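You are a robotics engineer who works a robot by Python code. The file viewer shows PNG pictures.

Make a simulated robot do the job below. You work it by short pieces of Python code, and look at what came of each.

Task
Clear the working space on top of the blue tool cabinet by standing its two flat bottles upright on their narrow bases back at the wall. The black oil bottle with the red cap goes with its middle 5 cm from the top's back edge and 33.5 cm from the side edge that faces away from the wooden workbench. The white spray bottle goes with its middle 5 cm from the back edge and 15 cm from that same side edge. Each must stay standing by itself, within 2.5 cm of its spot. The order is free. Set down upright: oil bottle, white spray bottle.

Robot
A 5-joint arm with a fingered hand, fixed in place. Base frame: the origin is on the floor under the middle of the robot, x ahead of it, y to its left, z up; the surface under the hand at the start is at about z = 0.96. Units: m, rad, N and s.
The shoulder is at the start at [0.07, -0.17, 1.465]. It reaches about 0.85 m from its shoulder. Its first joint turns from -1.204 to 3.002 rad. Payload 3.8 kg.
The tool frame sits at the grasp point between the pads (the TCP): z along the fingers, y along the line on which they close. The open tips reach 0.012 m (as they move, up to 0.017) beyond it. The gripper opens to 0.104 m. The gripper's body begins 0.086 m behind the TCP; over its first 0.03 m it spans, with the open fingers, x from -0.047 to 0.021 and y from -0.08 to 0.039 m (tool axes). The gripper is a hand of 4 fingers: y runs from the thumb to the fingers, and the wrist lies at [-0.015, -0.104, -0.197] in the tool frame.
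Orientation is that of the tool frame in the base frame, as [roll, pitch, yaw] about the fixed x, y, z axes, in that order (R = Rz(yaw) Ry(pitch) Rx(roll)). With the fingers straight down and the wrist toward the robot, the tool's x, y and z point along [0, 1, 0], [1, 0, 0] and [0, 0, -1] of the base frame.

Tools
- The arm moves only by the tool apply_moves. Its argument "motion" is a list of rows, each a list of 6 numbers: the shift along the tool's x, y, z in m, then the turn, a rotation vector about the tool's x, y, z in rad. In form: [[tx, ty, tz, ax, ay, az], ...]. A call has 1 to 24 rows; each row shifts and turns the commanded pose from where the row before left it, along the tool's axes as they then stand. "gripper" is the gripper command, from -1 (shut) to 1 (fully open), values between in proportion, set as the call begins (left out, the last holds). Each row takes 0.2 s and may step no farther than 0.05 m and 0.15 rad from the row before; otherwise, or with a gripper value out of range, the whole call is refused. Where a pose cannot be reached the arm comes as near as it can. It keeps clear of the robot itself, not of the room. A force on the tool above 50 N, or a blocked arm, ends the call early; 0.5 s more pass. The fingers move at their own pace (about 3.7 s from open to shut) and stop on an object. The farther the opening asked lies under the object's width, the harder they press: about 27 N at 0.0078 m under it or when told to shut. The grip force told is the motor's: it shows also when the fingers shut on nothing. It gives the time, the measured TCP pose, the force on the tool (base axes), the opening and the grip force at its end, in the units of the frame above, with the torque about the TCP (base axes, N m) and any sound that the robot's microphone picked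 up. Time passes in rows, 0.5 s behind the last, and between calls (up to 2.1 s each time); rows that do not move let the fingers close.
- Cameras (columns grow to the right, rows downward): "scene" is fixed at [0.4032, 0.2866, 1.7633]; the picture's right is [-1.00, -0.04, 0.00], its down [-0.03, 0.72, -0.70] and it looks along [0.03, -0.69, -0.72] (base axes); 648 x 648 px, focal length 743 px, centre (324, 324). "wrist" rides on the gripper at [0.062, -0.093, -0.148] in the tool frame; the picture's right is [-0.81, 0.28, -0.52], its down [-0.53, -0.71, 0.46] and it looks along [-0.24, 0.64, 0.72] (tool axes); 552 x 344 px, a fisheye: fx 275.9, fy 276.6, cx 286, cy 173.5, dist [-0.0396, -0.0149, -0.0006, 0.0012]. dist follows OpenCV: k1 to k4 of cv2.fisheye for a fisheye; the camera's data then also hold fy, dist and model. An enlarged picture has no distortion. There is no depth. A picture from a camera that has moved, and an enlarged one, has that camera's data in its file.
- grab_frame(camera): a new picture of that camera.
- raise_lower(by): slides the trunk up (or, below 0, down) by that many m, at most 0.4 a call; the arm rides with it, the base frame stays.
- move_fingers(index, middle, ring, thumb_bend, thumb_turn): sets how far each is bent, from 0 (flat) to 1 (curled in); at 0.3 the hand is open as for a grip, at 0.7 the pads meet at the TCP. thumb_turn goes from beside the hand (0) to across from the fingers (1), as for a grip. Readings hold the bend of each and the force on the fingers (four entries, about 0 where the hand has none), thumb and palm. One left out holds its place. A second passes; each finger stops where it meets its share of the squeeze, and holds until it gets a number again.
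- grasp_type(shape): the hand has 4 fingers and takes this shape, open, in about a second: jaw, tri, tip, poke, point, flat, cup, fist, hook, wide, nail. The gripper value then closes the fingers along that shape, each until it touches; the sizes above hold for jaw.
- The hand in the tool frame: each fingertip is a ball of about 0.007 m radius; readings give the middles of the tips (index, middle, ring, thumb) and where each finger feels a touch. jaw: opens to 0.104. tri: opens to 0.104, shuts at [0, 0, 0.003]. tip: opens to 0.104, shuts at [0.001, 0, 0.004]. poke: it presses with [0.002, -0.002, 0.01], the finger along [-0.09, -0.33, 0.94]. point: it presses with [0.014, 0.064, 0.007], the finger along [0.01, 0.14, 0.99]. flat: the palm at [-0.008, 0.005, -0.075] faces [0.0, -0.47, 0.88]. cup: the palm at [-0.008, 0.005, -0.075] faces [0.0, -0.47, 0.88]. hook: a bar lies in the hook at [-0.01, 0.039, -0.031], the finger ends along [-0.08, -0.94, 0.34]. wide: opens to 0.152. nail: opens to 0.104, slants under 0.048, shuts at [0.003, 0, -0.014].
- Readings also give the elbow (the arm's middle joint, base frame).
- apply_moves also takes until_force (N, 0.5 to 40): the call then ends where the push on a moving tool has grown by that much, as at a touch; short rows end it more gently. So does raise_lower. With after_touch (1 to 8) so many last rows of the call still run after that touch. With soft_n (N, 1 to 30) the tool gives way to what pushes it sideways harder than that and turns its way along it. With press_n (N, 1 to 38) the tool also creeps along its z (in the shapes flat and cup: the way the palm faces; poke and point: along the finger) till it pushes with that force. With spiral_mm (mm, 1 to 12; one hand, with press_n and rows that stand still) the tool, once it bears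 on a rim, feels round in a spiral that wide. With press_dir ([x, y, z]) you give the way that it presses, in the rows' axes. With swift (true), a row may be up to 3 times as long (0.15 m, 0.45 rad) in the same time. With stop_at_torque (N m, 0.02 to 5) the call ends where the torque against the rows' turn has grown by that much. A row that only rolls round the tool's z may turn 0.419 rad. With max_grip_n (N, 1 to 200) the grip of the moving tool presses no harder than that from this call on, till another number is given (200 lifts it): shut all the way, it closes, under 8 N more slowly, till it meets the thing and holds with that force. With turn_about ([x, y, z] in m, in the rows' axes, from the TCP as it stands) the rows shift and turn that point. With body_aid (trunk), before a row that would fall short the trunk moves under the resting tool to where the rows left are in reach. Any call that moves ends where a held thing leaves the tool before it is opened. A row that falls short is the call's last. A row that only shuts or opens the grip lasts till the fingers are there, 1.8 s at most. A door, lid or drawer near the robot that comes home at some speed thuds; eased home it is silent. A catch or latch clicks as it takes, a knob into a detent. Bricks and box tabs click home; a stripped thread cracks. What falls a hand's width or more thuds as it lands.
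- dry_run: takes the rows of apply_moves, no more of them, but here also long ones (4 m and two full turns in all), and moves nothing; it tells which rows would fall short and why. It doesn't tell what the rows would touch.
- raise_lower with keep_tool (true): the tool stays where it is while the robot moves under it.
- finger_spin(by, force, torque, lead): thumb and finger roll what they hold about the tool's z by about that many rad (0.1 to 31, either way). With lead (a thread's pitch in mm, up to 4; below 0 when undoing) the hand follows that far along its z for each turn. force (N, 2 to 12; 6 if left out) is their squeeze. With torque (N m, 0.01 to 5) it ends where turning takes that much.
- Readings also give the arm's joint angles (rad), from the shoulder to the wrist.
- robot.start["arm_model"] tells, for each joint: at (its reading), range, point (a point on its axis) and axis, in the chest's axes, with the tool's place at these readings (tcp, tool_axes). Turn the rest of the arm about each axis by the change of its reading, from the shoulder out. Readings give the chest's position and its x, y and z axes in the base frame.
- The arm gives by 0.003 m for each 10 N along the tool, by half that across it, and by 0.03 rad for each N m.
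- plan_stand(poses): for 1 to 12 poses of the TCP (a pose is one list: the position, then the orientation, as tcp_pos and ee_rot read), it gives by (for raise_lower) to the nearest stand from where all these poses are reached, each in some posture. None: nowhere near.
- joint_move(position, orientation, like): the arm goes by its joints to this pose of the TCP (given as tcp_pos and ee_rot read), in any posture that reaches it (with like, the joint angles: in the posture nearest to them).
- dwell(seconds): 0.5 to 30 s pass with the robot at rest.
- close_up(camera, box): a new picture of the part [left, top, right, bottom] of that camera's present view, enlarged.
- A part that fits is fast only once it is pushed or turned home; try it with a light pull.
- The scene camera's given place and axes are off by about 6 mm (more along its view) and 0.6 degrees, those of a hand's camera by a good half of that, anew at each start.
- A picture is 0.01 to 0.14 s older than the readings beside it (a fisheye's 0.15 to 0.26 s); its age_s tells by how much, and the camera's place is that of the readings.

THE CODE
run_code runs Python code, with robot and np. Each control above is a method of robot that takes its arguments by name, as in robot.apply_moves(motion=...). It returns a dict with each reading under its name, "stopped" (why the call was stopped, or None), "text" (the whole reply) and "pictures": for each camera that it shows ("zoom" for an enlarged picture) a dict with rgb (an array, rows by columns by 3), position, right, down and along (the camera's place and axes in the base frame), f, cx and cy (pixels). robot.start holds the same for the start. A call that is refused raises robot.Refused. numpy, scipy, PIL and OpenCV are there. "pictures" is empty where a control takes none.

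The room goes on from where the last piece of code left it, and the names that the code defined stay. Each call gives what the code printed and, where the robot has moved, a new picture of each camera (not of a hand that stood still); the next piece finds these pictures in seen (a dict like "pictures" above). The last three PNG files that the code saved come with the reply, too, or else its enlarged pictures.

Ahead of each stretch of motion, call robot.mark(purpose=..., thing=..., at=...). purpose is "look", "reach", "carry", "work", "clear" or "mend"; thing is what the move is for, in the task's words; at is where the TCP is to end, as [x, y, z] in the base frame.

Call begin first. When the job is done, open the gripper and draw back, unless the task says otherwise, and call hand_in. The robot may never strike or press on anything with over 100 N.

Request:
begin()

```text
The code runs in /workdir/runs/start0.
time: 0.0
tcp_pos: [0.5336, -0.4915, 1.1539]
ee_rot: [3.141, -0.001, 1.571]
wrist_force: [0.2, 0.3, -0.2]
moment: [-0.02, -0.02, 0.0]
gripper_width: 0.1036
gripper_force: 0.1
shape: jaw
bend: [0.3, 0.3, 0.3, 0.3, 0.97]
finger forces: [0.0, 0.0, 0.0, 0.1, 0.1, 0.0]
fingertips: [[0.0062, 0.0579, 0.003], [-0.0112, 0.0588, 0.0045], [-0.0278, 0.0583, 0.0004], [0.0, -0.058, 0.0017]]
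joint angles: [-0.925, 2.145, 0.0, 1.456, 0.0, 0.117, 2.145]
elbow: [0.2342, -0.4545, 1.5514]
trunk travel left (down, up): [-0.917, 0.023]
chest position: [0.0006, -0.0004, 1.4641]
chest axes: [[1.0, 0.0, -0.0001], [0.0, 1.0, 0.0003], [0.0001, -0.0003, 1.0]]
at 0 s; pictures: scene, wrist
```

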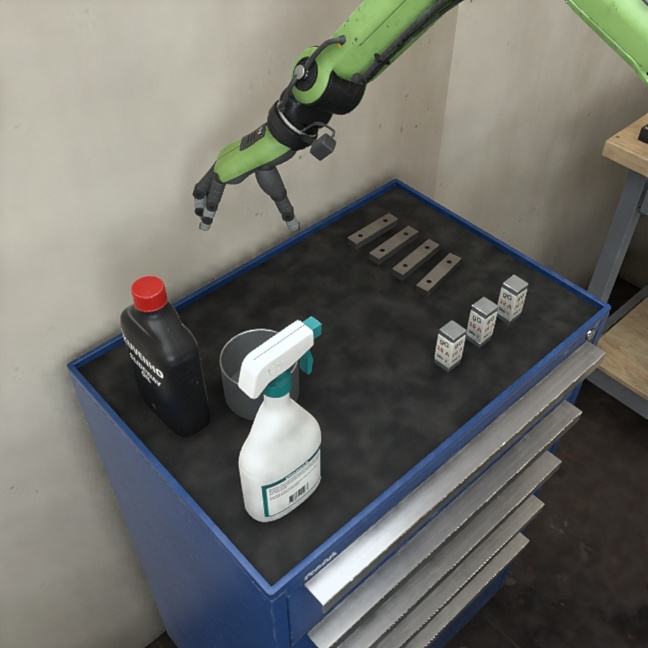

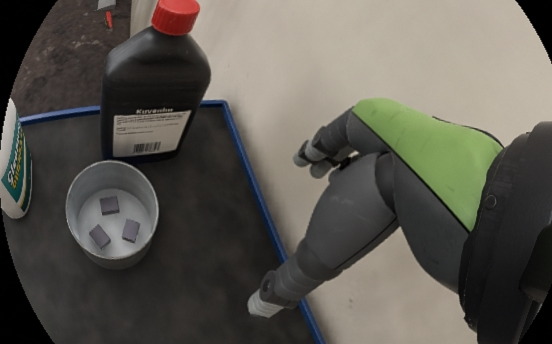

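```python
from PIL import Image
import cv2
s=robot.start
print({k:v for k,v in s.items() if k not in('pictures','text')})
for n,p in s['pictures'].items():
    print(n,{k:v for k,v in p.items() if k!='rgb'})
Image.fromarray(s['pictures']['scene']['rgb']).resize((1296,1296),Image.LANCZOS).save('scene.png')
Image.fromarray(s['pictures']['wrist']['rgb']).resize((1656,1032),Image.LANCZOS).save('wrist.png')
```

```text
{'stopped': None, 'time': 0.0, 'tcp_pos': [0.5336, -0.4915, 1.1539], 'ee_rot': [3.141, -0.001, 1.571], 'wrist_force': [0.2, 0.3, -0.2], 'moment': [-0.02, -0.02, 0.0], 'gripper_width': 0.1036, 'gripper_force': 0.1, 'shape': 'jaw', 'bend': [0.3, 0.3, 0.3, 0.3, 0.97], 'finger forces': [0.0, 0.0, 0.0, 0.1, 0.1, 0.0], 'fingertips': [[0.0062, 0.0579, 0.003], [-0.0112, 0.0588, 0.0045], [-0.0278, 0.0583, 0.0004], [0.0, -0.058, 0.0017]], 'joint angles': [-0.925, 2.145, 0.0, 1.456, 0.0, 0.117, 2.145], 'elbow': [0.2342, -0.4545, 1.5514], 'trunk travel left (down, up)': [-0.917, 0.023], 'chest position': [0.0006, -0.0004, 1.4641], 'chest axes': [[1.0, 0.0, -0.0001], [0.0, 1.0, 0.0003], [0.0001, -0.0003, 1.0]], 'arm_model': {'at': [-0.9245, 2.14484, 0.0, 1.45473, 0.0, 0.11624, 2.14484], 'range': [[-1.15192, 2.96706], [-0.40143, 2.56563], [0.0, 0.0], [0.03491, 2.51327], [0.0, 0.0], [-2.00713, 2.00713], [-3.00197, 3.00197]], 'point': [[0.0699, -0.1, 0.0001], [0.0699, -0.1692, 0.0001], [0.1141, -0.2547, 0.0334], [0.235, -0.4542, 0.0876], [0.3045, -0.4878, 0.0315], [0.4294, -0.5066, -0.1141], [0.4626, -0.5066, -0.158]], 'axis': [[0.0, -1.0, 0.0003], [-0.6023, 0.0002, 0.7983], [0.0, 0.0, 0.0], [0.6704, 0.5432, 0.5056], [0.0, 0.0, 0.0], [0.6704, 0.5432, 0.5056], [0.6022, -0.0001, -0.7984]], 'slides': [False, False, False, False, False, False, False], 'tcp': [0.534, -0.4916, -0.3113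], 'tool_axes': [[-0.0001, 1.0, -0.0002], [1.0, 0.0001, 0.0005], [0.0005, -0.0002, -1.0]]}}
scene {'position': array([0.4032, 0.2866, 1.7633]), 'right': array([-0.9991, -0.0419,  0.    ]), 'down': array([-0.0301,  0.7183, -0.6951]), 'along': array([ 0.0292, -0.6945, -0.7189]), 'f': 743.3, 'cx': 324.0, 'cy': 324.0, 'age_s': 0.065}
wrist {'position': array([ 0.4422, -0.43  ,  1.2991]), 'right': array([ 0.2745, -0.8103,  0.5177]), 'down': array([-0.7139, -0.5324, -0.4549]), 'along': array([ 0.6442, -0.2447, -0.7246]), 'f': 275.9, 'cx': 286.0, 'cy': 173.5, 'fy': 276.6, 'dist': array([-0.0396, -0.0149, -0.0006,  0.0012]), 'model': 'fisheye', 'age_s': 0.196}
at 0 s; pictures: scene.png, wrist.png
```

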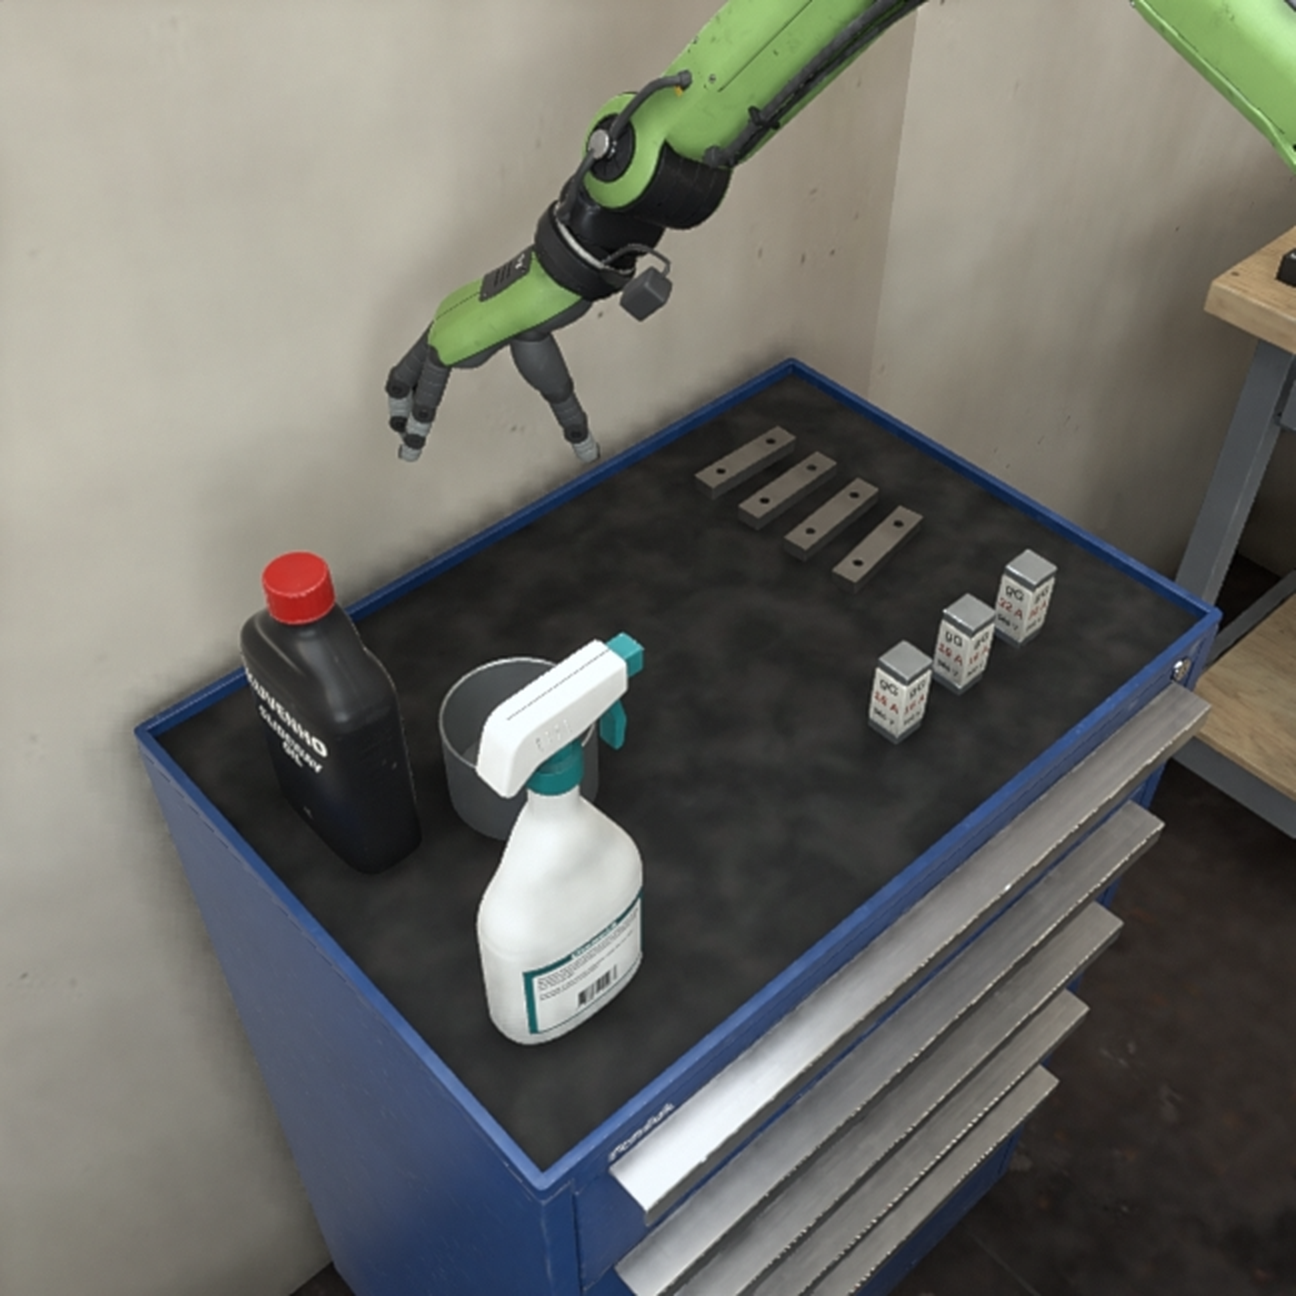

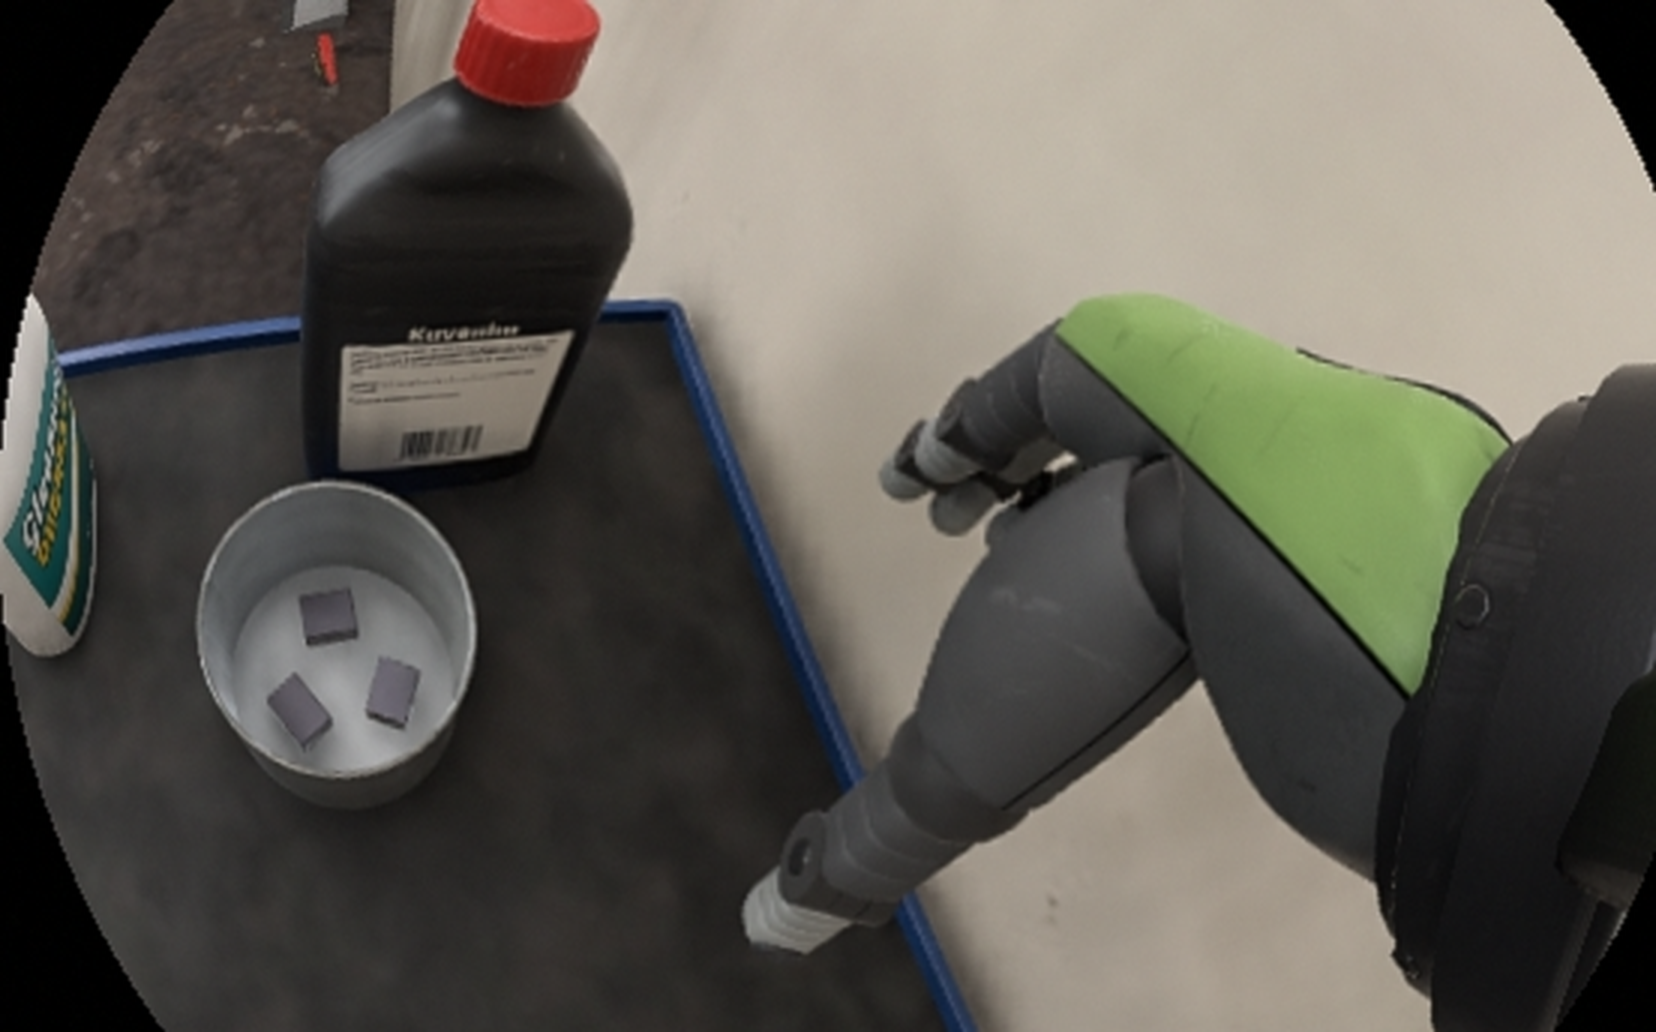

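```python
Z={}
def zoom(name,cam,box):
    r=robot.close_up(camera=cam,box=box)
    p=r['pictures']['zoom']; Z[name]=p
    print(name,p['rgb'].shape,{k:v for k,v in p.items() if k!='rgb'})
    return p
ims=[]
for n,c in dict(BL=(70,366),BR=(396,182),FR=(608,307),FL=(271,593)).items():
    l=min(max(c[0]-40,0),648-80);t=c[1]-40
    p=zoom(n,'scene',[l,t,l+80,t+80]); ims.append(p['rgb'])
Image.fromarray(np.vstack([np.hstack(ims[:2]),np.hstack(ims[2:])])).save('c.png')
```

```text
BL (648, 648, 3) {'position': array([0.4032, 0.2866, 1.7633]), 'right': array([-0.9991, -0.0419,  0.    ]), 'down': array([-0.0301,  0.7183, -0.6951]), 'along': array([ 0.0292, -0.6945, -0.7189]), 'f': 6021.1, 'cx': 2381.4, 'cy': -16.2, 'age_s': 0.065}
BR (648, 648, 3) {'position': array([0.4032, 0.2866, 1.7633]), 'right': array([-0.9991, -0.0419,  0.    ]), 'down': array([-0.0301,  0.7183, -0.6951]), 'along': array([ 0.0292, -0.6945, -0.7189]), 'f': 6021.1, 'cx': -259.2, 'cy': 1474.2, 'age_s': 0.065}
FR (648, 648, 3) {'position': array([0.4032, 0.2866, 1.7633]), 'right': array([-0.9991, -0.0419,  0.    ]), 'down': array([-0.0301,  0.7183, -0.6951]), 'along': array([ 0.0292, -0.6945, -0.7189]), 'f': 6021.1, 'cx': -1976.4, 'cy': 461.7, 'age_s': 0.065}
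FL (648, 648, 3) {'position': array([0.4032, 0.2866, 1.7633]), 'right': array([-0.9991, -0.0419,  0.    ]), 'down': array([-0.0301,  0.7183, -0.6951]), 'along': array([ 0.0292, -0.6945, -0.7189]), 'f': 6021.1, 'cx': 753.3, 'cy': -1854.9, 'age_s': 0.065}
at 0 s; pictures: c.png
```

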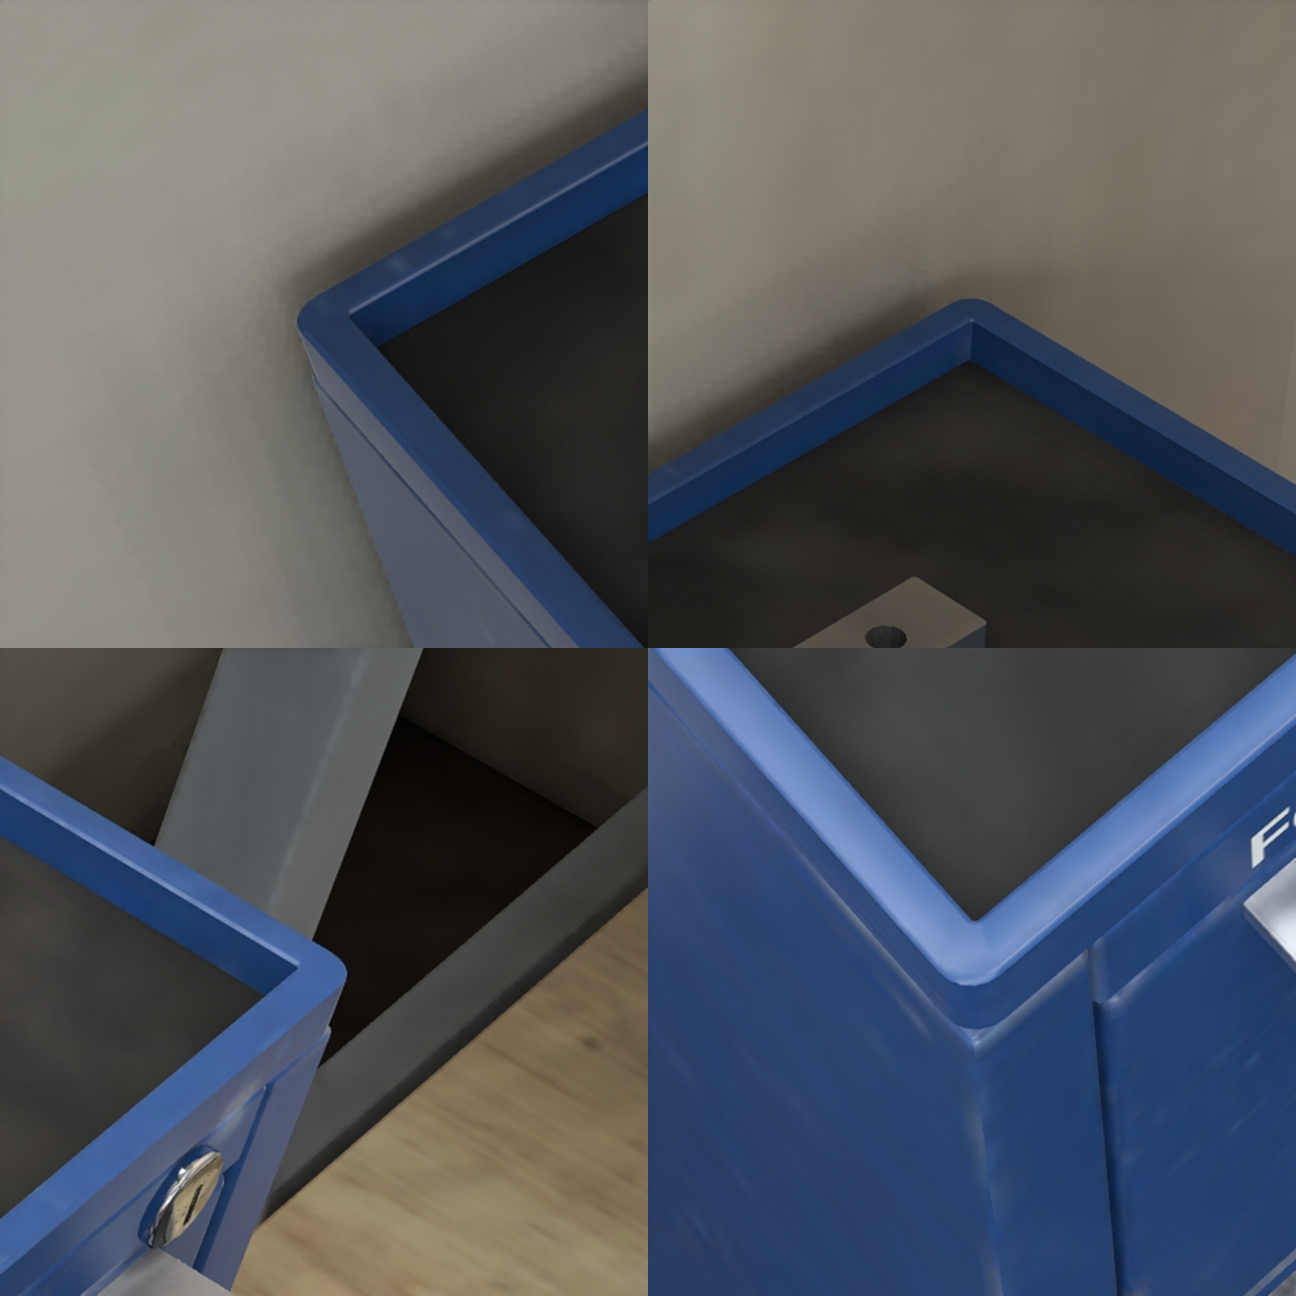

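```python
np.set_printoptions(precision=4,suppress=True,linewidth=150)
def ray(p,u,v):
    if p.get('model')=='fisheye':
        K=np.array([[p['f'],0,p['cx']],[0,p['fy'],p['cy']],[0,0,1.]])
        x,y=cv2.fisheye.undistortPoints(np.array([[[u,v]]],float),K,np.array(p['dist'],float))[0,0]
    else:
        x=(u-p['cx'])/p['f'];y=(v-p['cy'])/p.get('fy',p['f'])
    d=p['along']+x*p['right']+y*p['down']
    return np.array(p['position']),d/np.linalg.norm(d)
def onz(p,u,v,z):
    o,d=ray(p,u,v);return o+d*(z-o[2])/d[2]
def proj(p,X):
    X=np.atleast_2d(X)-p['position']
    c=np.stack([X@p['right'],X@p['down'],X@p['along']],1)
    if p.get('model')=='fisheye':
        r=np.hypot(c[:,0],c[:,1]);th=np.arctan2(r,c[:,2]);k=p['dist']
        td=th*(1+k[0]*th**2+k[1]*th**4+k[2]*th**6+k[3]*th**8)
        return np.stack([p['cx']+p['f']*td*c[:,0]/r,p['cy']+p['fy']*td*c[:,1]/r],1)
    return np.stack([p['cx']+p['f']*c[:,0]/c[:,2],p['cy']+p.get('fy',p['f'])*c[:,1]/c[:,2]],1)
def tri(*rays):
    A=np.zeros((3,3));b=np.zeros(3)
    for o,d in rays:
        M=np.eye(3)-np.outer(d,d);A+=M;b+=M@o
    X=np.linalg.solve(A,b)
    return X,[np.linalg.norm(np.cross(X-o,d)) for o,d in rays]
inner=dict(BL=(348,316),BR=(972-648,320),FR=(299,965-648),FL=(976-648,921-648))
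for z in(0.96,0.97,0.98):
    C={k:onz(Z[k],*v,z) for k,v in inner.items()}
    print(z,C,[np.linalg.norm(C[a]-C[b]).round(4) for a,b in(('BL','BR'),('FL','FR'),('BL','FL'),('BR','FR'))])
W0=s['pictures']['wrist'];S0=s['pictures']['scene']
print(tri(ray(Z['BL'],348,316),ray(W0,668/3,310/3)))
for n,b in dict(oil=[80,265,260,445],spray=[175,310,395,530]).items():
    Image.fromarray(zoom(n,'scene',b)['rgb']).resize((1296,1296),Image.LANCZOS).save(n+'.png')
p=zoom('woil','wrist',[70,0,250,180]);Image.fromarray(p['rgb']).resize((p['rgb'].shape[1]*2,p['rgb'].shape[0]*2),Image.LANCZOS).save('woil.png')
```

```text
0.96 {'BL': array([ 0.7903, -0.3931,  0.96  ]), 'BR': array([ 0.3184, -0.8604,  0.96  ]), 'FR': array([ 0.0055, -0.5458,  0.96  ]), 'FL': array([ 0.4774, -0.0779,  0.96  ])} [np.float64(0.6642), np.float64(0.6645), np.float64(0.4441), np.float64(0.4438)]
0.97 {'BL': array([ 0.7855, -0.3846,  0.97  ]), 'BR': array([ 0.3195, -0.8461,  0.97  ]), 'FR': array([ 0.0105, -0.5354,  0.97  ]), 'FL': array([ 0.4765, -0.0734,  0.97  ])} [np.float64(0.6559), np.float64(0.6563), np.float64(0.4386), np.float64(0.4383)]
0.98 {'BL': array([ 0.7807, -0.3762,  0.98  ]), 'BR': array([ 0.3205, -0.8319,  0.98  ]), 'FR': array([ 0.0154, -0.525 ,  0.98  ]), 'FL': array([ 0.4756, -0.0688,  0.98  ])} [np.float64(0.6476), np.float64(0.648), np.float64(0.4331), np.float64(0.4327)]
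(array([ 0.7883, -0.3879,  0.9683]), [np.float64(0.002005200508196867), np.float64(0.0020052005081968196)])
oil (648, 648, 3) {'position': array([0.4032, 0.2866, 1.7633]), 'right': array([-0.9991, -0.0419,  0.    ]), 'down': array([-0.0301,  0.7183, -0.6951]), 'along': array([ 0.0292, -0.6945, -0.7189]), 'f': 2676.1, 'cx': 878.4, 'cy': 212.4, 'age_s': 0.065}
spray (648, 648, 3) {'position': array([0.4032, 0.2866, 1.7633]), 'right': array([-0.9991, -0.0419,  0.    ]), 'down': array([-0.0301,  0.7183, -0.6951]), 'along': array([ 0.0292, -0.6945, -0.7189]), 'f': 2189.5, 'cx': 438.9, 'cy': 41.2, 'age_s': 0.065}
woil (552, 552, 3) {'position': array([ 0.4422, -0.43  ,  1.2991]), 'right': array([ 0.2745, -0.8103,  0.5177]), 'down': array([-0.7139, -0.5324, -0.4549]), 'along': array([ 0.6442, -0.2447, -0.7246]), 'f': 424.4, 'cx': 607.5, 'cy': 512.6, 'age_s': 0.196}
at 0 s; pictures: oil.png, spray.png, woil.png
```

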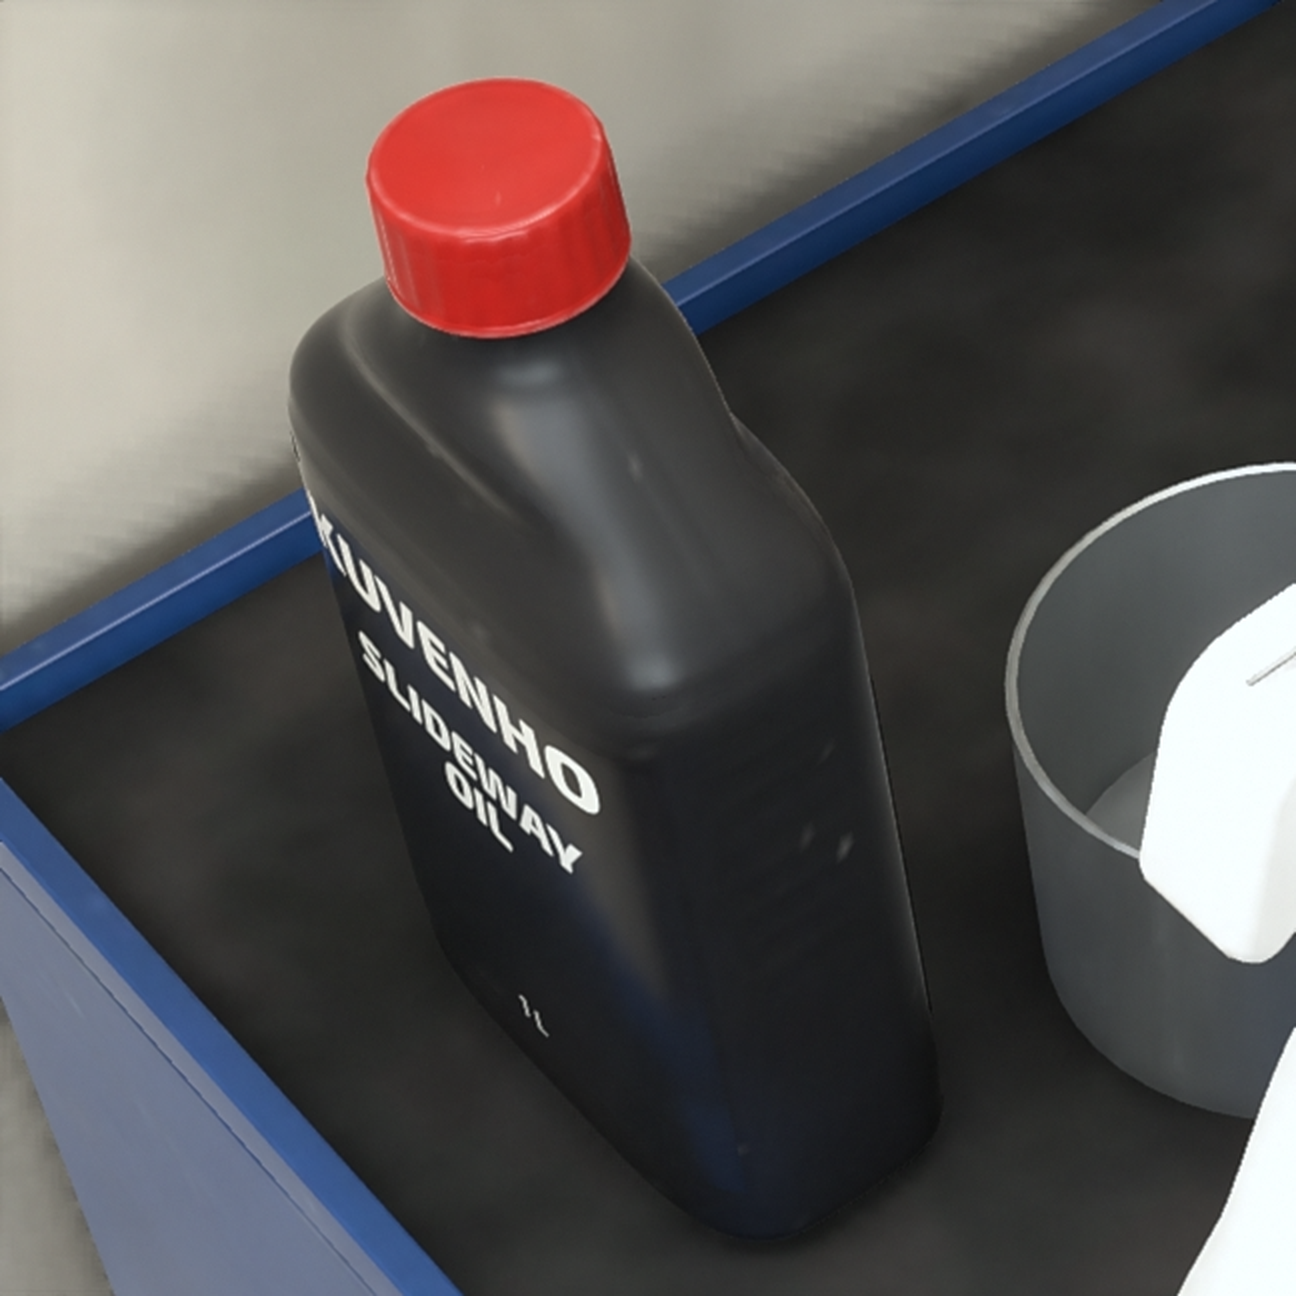

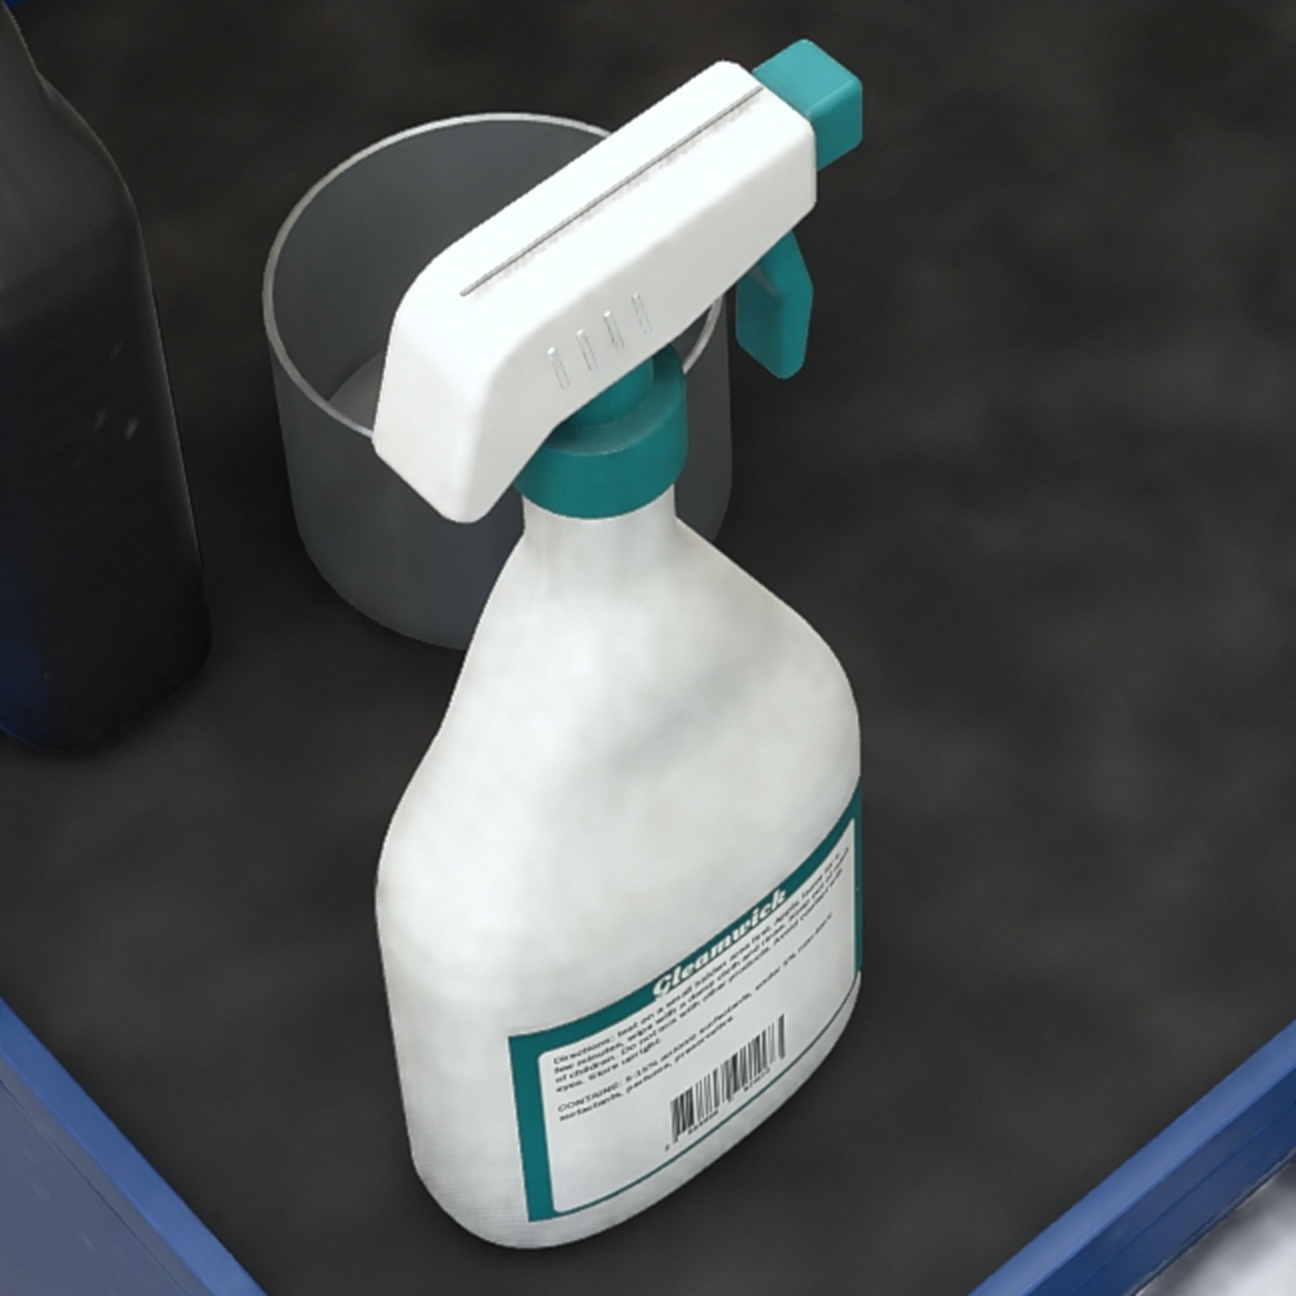

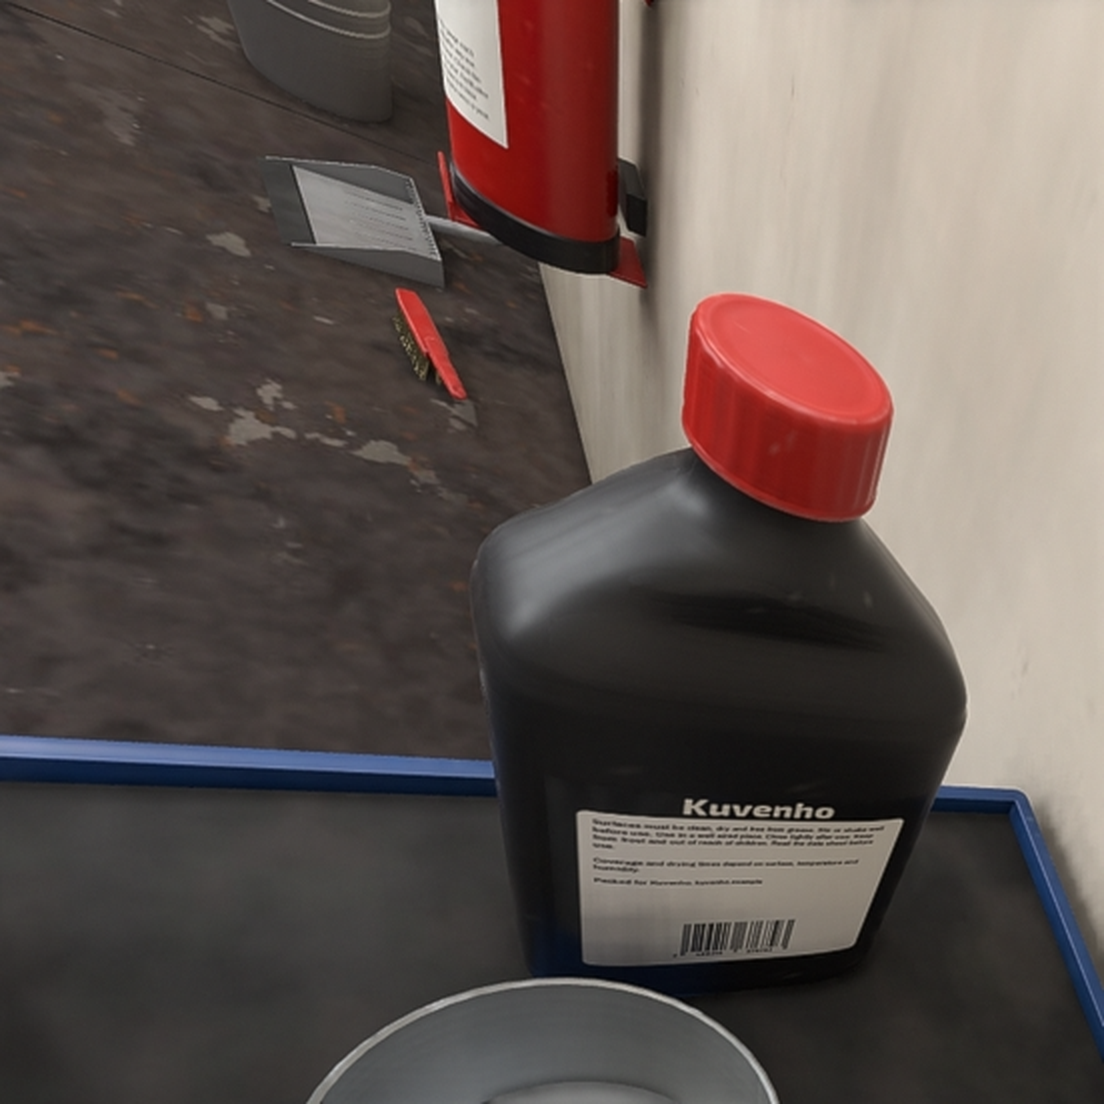

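```python
print('corner',tri(ray(Z['BL'],348,316),ray(Z['woil'],1015/2,799/2)))
print('cap',tri(ray(Z['oil'],486/2,156/2),ray(Z['woil'],793/2,362/2)))
zr=0.970
C={k:onz(Z[k],*v,zr) for k,v in inner.items()}
U=(C['BR']-C['BL']+C['FR']-C['FL']);U/=np.linalg.norm(U)
V=np.array([U[1],-U[0],0.]);print(U,V)
# rim width & height
print('rimw back',(onz(Z['BL'],480,202,zr)-C['BL'])@V,'side',(onz(Z['BL'],450,503,zr)-C['BL'])@U, (onz(Z['BR'],1150-648,403,zr)-C['BR'])@U)
o,d=ray(Z['BR'],970-648,361);t=np.linalg.norm((C['BR']-o)[:2])/np.linalg.norm(d[:2]);print('floor',o+t*d)
p=zoom('wspray','wrist',[0,70,180,290]);Image.fromarray(p['rgb']).resize((p['rgb'].shape[1]*2,p['rgb'].shape[0]*2),Image.LANCZOS).save('wspray.png')
p=zoom('hand','scene',[170,60,370,260]);Image.fromarray(p['rgb']).resize((1296,1296),Image.LANCZOS).save('hand.png')
```

```text
corner (array([ 0.7892, -0.3889,  0.9683]), [np.float64(0.0029983134650264053), np.float64(0.002998313465026255)])
cap (array([ 0.6321, -0.3258,  1.1848]), [np.float64(0.0025719929915475727), np.float64(0.002571992991547646)])
[-0.7104 -0.7038  0.    ] [-0.7038  0.7104  0.    ]
rimw back -0.008179636527202556 side -0.008129113013695928 0.0064376236277502875
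floor [ 0.3192 -0.8461  0.9589]
wspray (552, 552, 3) {'position': array([ 0.4422, -0.43  ,  1.2991]), 'right': array([ 0.2745, -0.8103,  0.5177]), 'down': array([-0.7139, -0.5324, -0.4549]), 'along': array([ 0.6442, -0.2447, -0.7246]), 'f': 128.7, 'cx': 275.8, 'cy': 275.8, 'age_s': 0.196}
hand (648, 648, 3) {'position': array([0.4032, 0.2866, 1.7633]), 'right': array([-0.9991, -0.0419,  0.    ]), 'down': array([-0.0301,  0.7183, -0.6951]), 'along': array([ 0.0292, -0.6945, -0.7189]), 'f': 2408.4, 'cx': 499.0, 'cy': 855.4, 'age_s': 0.065}
at 0 s; pictures: wspray.png, hand.png
```

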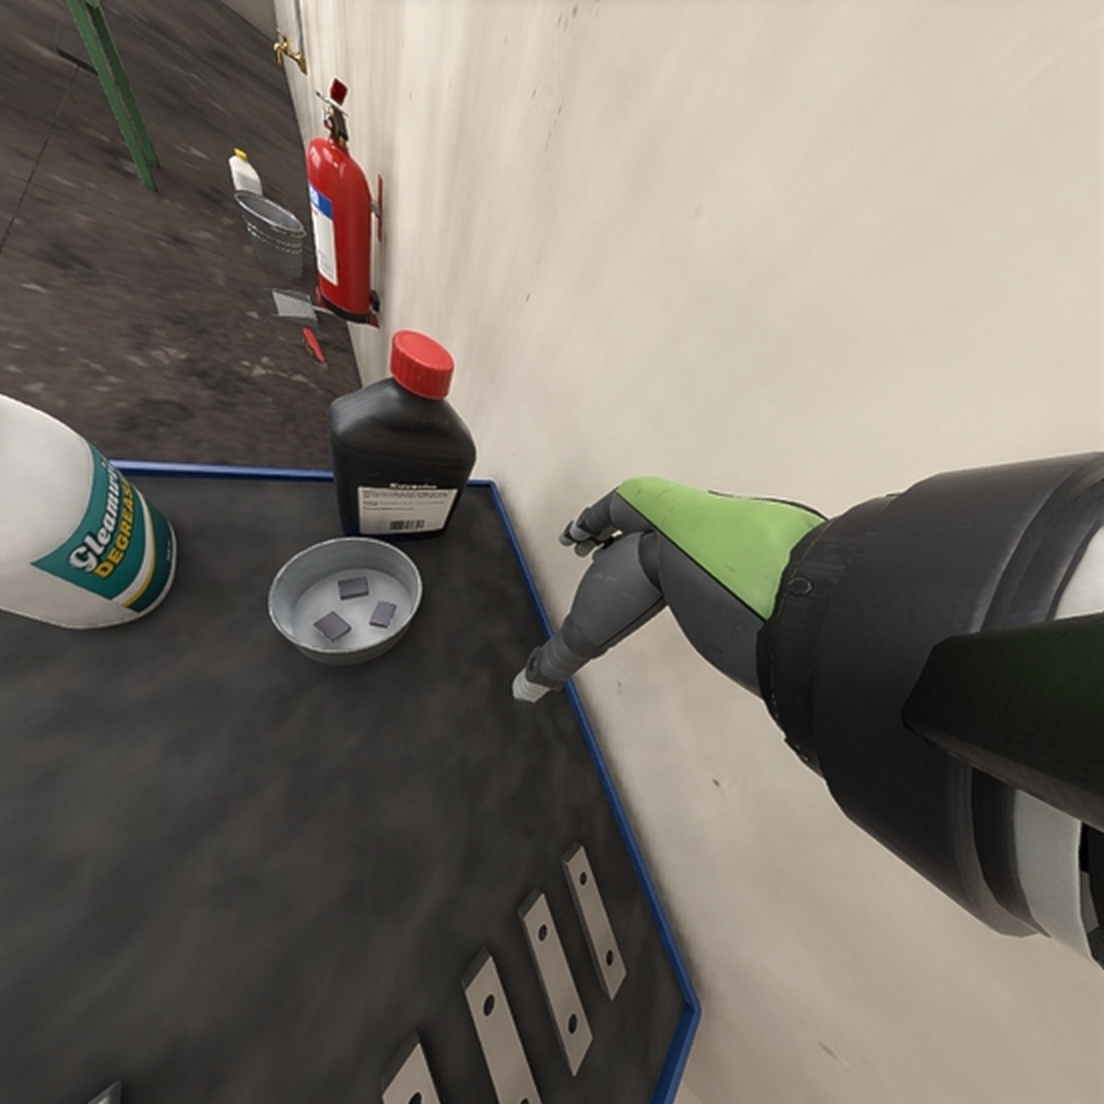

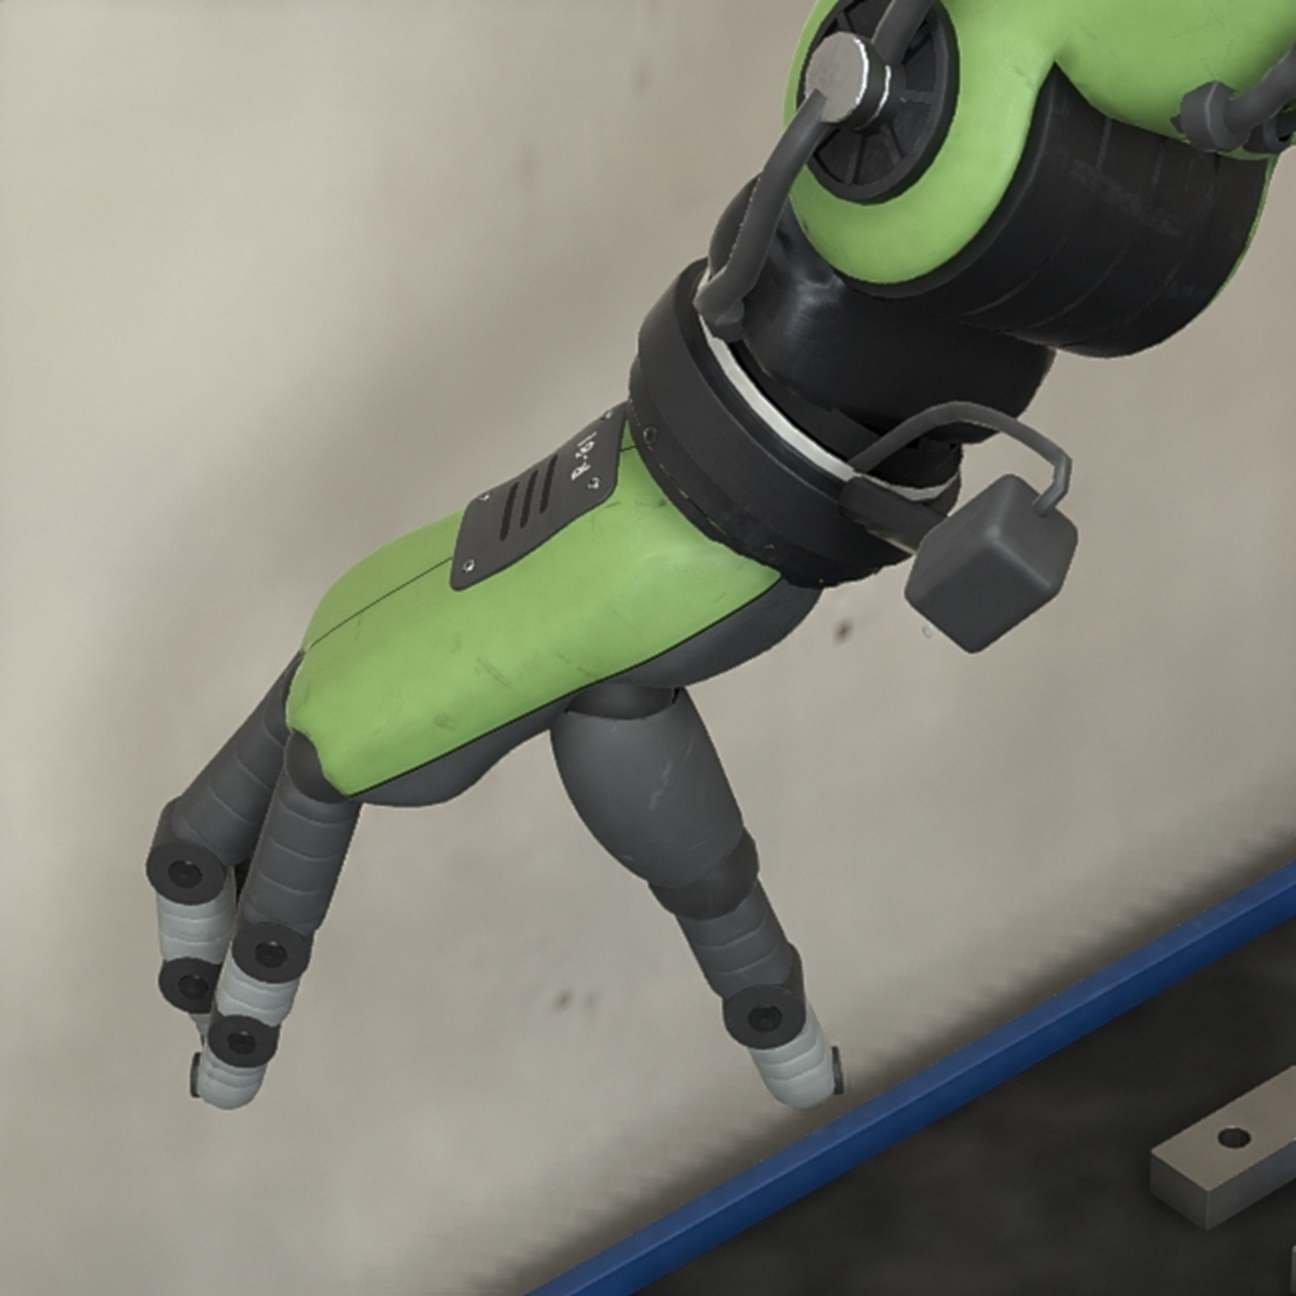

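```python
from scipy.spatial.transform import Rotation as Rot
from scipy.optimize import least_squares
O=C['BL']-0.008*U-0.008*V;O[2]=0
def cab(X):
    X=np.array(X,float)-O;return np.stack([X@U,X@V,X[...,2]],-1)
def base(c):
    c=np.array(c,float);return O+c[...,0:1]*U+c[...,1:2]*V+c[...,2:3]*np.array([0,0,1.])
print('O',O,'oil goal',base([.335,.05,.96]),'spray goal',base([.15,.05,.96]))
print('wall',cab(onz(Z['woil'],270,131.5,0)),cab(onz(Z['woil'],295,240,0)),cab(onz(S0,165,632,0)),cab(onz(S0,146,647,0)))
print('tcp',cab(s['tcp_pos']),'shoulder',cab([.07,-.17,1.465]))
print('cap',cab([0.6321,-0.3258,1.1848]))
R0=Rot.from_euler('xyz',s['ee_rot']).as_matrix()
tips=np.array(s['tcp_pos'])+np.array(s['fingertips'])@R0.T
print(proj(Z['hand'],tips)*2, proj(W0,tips)*3)
# cup rim
def rimfit(sets):
    def f(x):
        r=[]
        for p,pts in sets:
            for u,v in pts:r.append(np.linalg.norm(onz(p,u,v,x[2])[:2]-x[:2])-x[3])
        return r
    return least_squares(f,[.53,-.35,1.03,.05])
r=rimfit([(Z['spray'],np.array([(264,295),(330,175),(500,113),(600,130),(300,388),(370,440),(724,310)])/2),(W0,np.array([(197,620),(335,481),(477,630),(345,778),(235,525),(440,530),(440,738),(235,725)])/3)])
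print('cup',r.x,cab(r.x[:3]),r.fun)
print('oil base',[cab(onz(Z['oil'],u/2,v/2,.959)) for u,v in[(445,960),(560,1090),(700,1222),(770,1243),(830,1222),(930,1145)]])
print('oil base w',[cab(onz(Z['woil'],u/2,v/2,.959)) for u,v in[(700,995),(840,982),(865,968)]])
print('spray base',[cab(onz(Z['spray'],u/2,v/2,.959)) for u,v in[(420,1180),(470,1235),(530,1248),(600,1235),(700,1180),(800,1095),(850,1030)]])
print('bars',[cab(onz(S0,u/2,v/2,.97)) for u,v in[(696,478),(715,490),(833,573),(855,585)]],'fuse',cab(onz(S0,448,372,.96)))
```

```text
O [ 0.7968 -0.3847  0.    ] oil goal [ 0.5237 -0.5849  0.96  ] spray goal [ 0.6551 -0.4547  0.96  ]
wall [-2.1718 -0.0101 -0.    ] [-1.5176 -0.0077  0.    ] [-0.0014 -0.0127  0.    ] [-0.0536 -0.0133  0.    ]
tcp [0.2622 0.1094 1.1539] shoulder [0.3652 0.6641 1.465 ]
cap [0.0756 0.1578 1.1848]
[[ 233.6832 1051.1161]
 [ 242.9775 1004.341 ]
 [ 255.166   939.5879]
 [ 803.0772 1042.1565]] [[892.5691 483.2643]
 [941.707  518.8438]
 [997.2665 545.7762]
 [768.5363 918.7641]]
cup [ 0.5177 -0.3617  1.0247  0.0527] [0.1821 0.2127 1.0247] [-0.0021 -0.0024 -0.001  -0.0012 -0.0017 -0.0006  0.001   0.0002  0.0022  0.0015 -0.0001  0.0007  0.0029  0.0016 -0.001 ]
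oil base [array([0.0504, 0.1155, 0.959 ]), array([0.0495, 0.1562, 0.959 ]), array([0.0516, 0.1987, 0.959 ]), array([0.0584, 0.2112, 0.959 ]), array([0.0692, 0.2147, 0.959 ]), array([0.093, 0.213, 0.959])]
oil base w [array([0.1027, 0.1625, 0.959 ]), array([0.1024, 0.1099, 0.959 ]), array([0.0966, 0.098 , 0.959 ])]
spray base [array([0.0498, 0.3477, 0.959 ]), array([0.0495, 0.3644, 0.959 ]), array([0.0567, 0.3749, 0.959 ]), array([0.0691, 0.3822, 0.959 ]), array([0.0924, 0.3864, 0.959 ]), array([0.1208, 0.3854, 0.959 ]), array([0.1389, 0.3809, 0.959 ])]
bars [array([0.4862, 0.0679, 0.97  ]), array([0.4871, 0.0897, 0.97  ]), array([0.4852, 0.2239, 0.97  ]), array([0.4878, 0.2446, 0.97  ])] fuse [0.3963 0.3677 0.96  ]
at 0 s; pictures: none, as the robot has not moved
```

```python
a=zoom('tipsS','scene',[185,150,315,280]);Image.fromarray(a['rgb']).resize((1296,1296),Image.LANCZOS).save('a.png')
a=zoom('tipsW1','wrist',[280,120,360,200]);b=zoom('tipsW2','wrist',[230,260,310,340])
ims=[]
for p in(a,b):
    im=cv2.resize(p['rgb'],None,fx=1.5,fy=1.5,interpolation=cv2.INTER_CUBIC)
    for t in tips:
        q=proj(p,t)[0]*1.5;rr=1.5*p['f']*0.007/((t-p['position'])@p['along'])
        cv2.circle(im,(int(q[0]),int(q[1])),int(rr),(255,0,0),1);print(q/1.5,rr/1.5)
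    ims.append(im)
Image.fromarray(np.hstack(ims)).save('b.png')
a=zoom('head','scene',[225,305,335,415]);Image.fromarray(a['rgb']).resize((1296,1296),Image.LANCZOS).save('c.png')
print(proj(Z['tipsS'],tips)*2)
```

```text
tipsS (648, 648, 3) {'position': array([0.4032, 0.2866, 1.7633]), 'right': array([-0.9991, -0.0419,  0.    ]), 'down': array([-0.0301,  0.7183, -0.6951]), 'along': array([ 0.0292, -0.6945, -0.7189]), 'f': 3705.3, 'cx': 692.9, 'cy': 867.3, 'age_s': 0.065}
tipsW1 (552, 552, 3) {'position': array([ 0.4422, -0.43  ,  1.2991]), 'right': array([ 0.2745, -0.8103,  0.5177]), 'down': array([-0.7139, -0.5324, -0.4549]), 'along': array([ 0.6442, -0.2447, -0.7246]), 'f': 1830.0, 'cx': 40.2, 'cy': 370.3, 'age_s': 0.196}
tipsW2 (552, 552, 3) {'position': array([ 0.4422, -0.43  ,  1.2991]), 'right': array([ 0.2745, -0.8103,  0.5177]), 'down': array([-0.7139, -0.5324, -0.4549]), 'along': array([ 0.6442, -0.2447, -0.7246]), 'f': 1408.8, 'cx': 374.6, 'cy': -458.3, 'age_s': 0.196}
[116.7377 288.0669] 59.0148404906206
[225.9817 366.6334] 57.44313032321295
[351.5197 426.6601] 57.242158141824554
[-178.0346 1339.3526] 89.55718554310938
[ 433.5215 -521.606 ] 45.431752613763
[ 517.6214 -461.1227] 44.221793442263596
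[ 614.2651 -414.912 ] 44.06707780885378
[206.5951 287.7116] 68.94435136236747
head (648, 648, 3) {'position': array([0.4032, 0.2866, 1.7633]), 'right': array([-0.9991, -0.0419,  0.    ]), 'down': array([-0.0301,  0.7183, -0.6951]), 'along': array([ 0.0292, -0.6945, -0.7189]), 'f': 4379.0, 'cx': 583.2, 'cy': 111.9, 'age_s': 0.065}
[[ 209.906   719.6827]
 [ 224.2052  647.7197]
 [ 242.9572  548.0977]
 [1085.9132  705.8984]]
at 0 s; pictures: a.png, b.png, c.png
```

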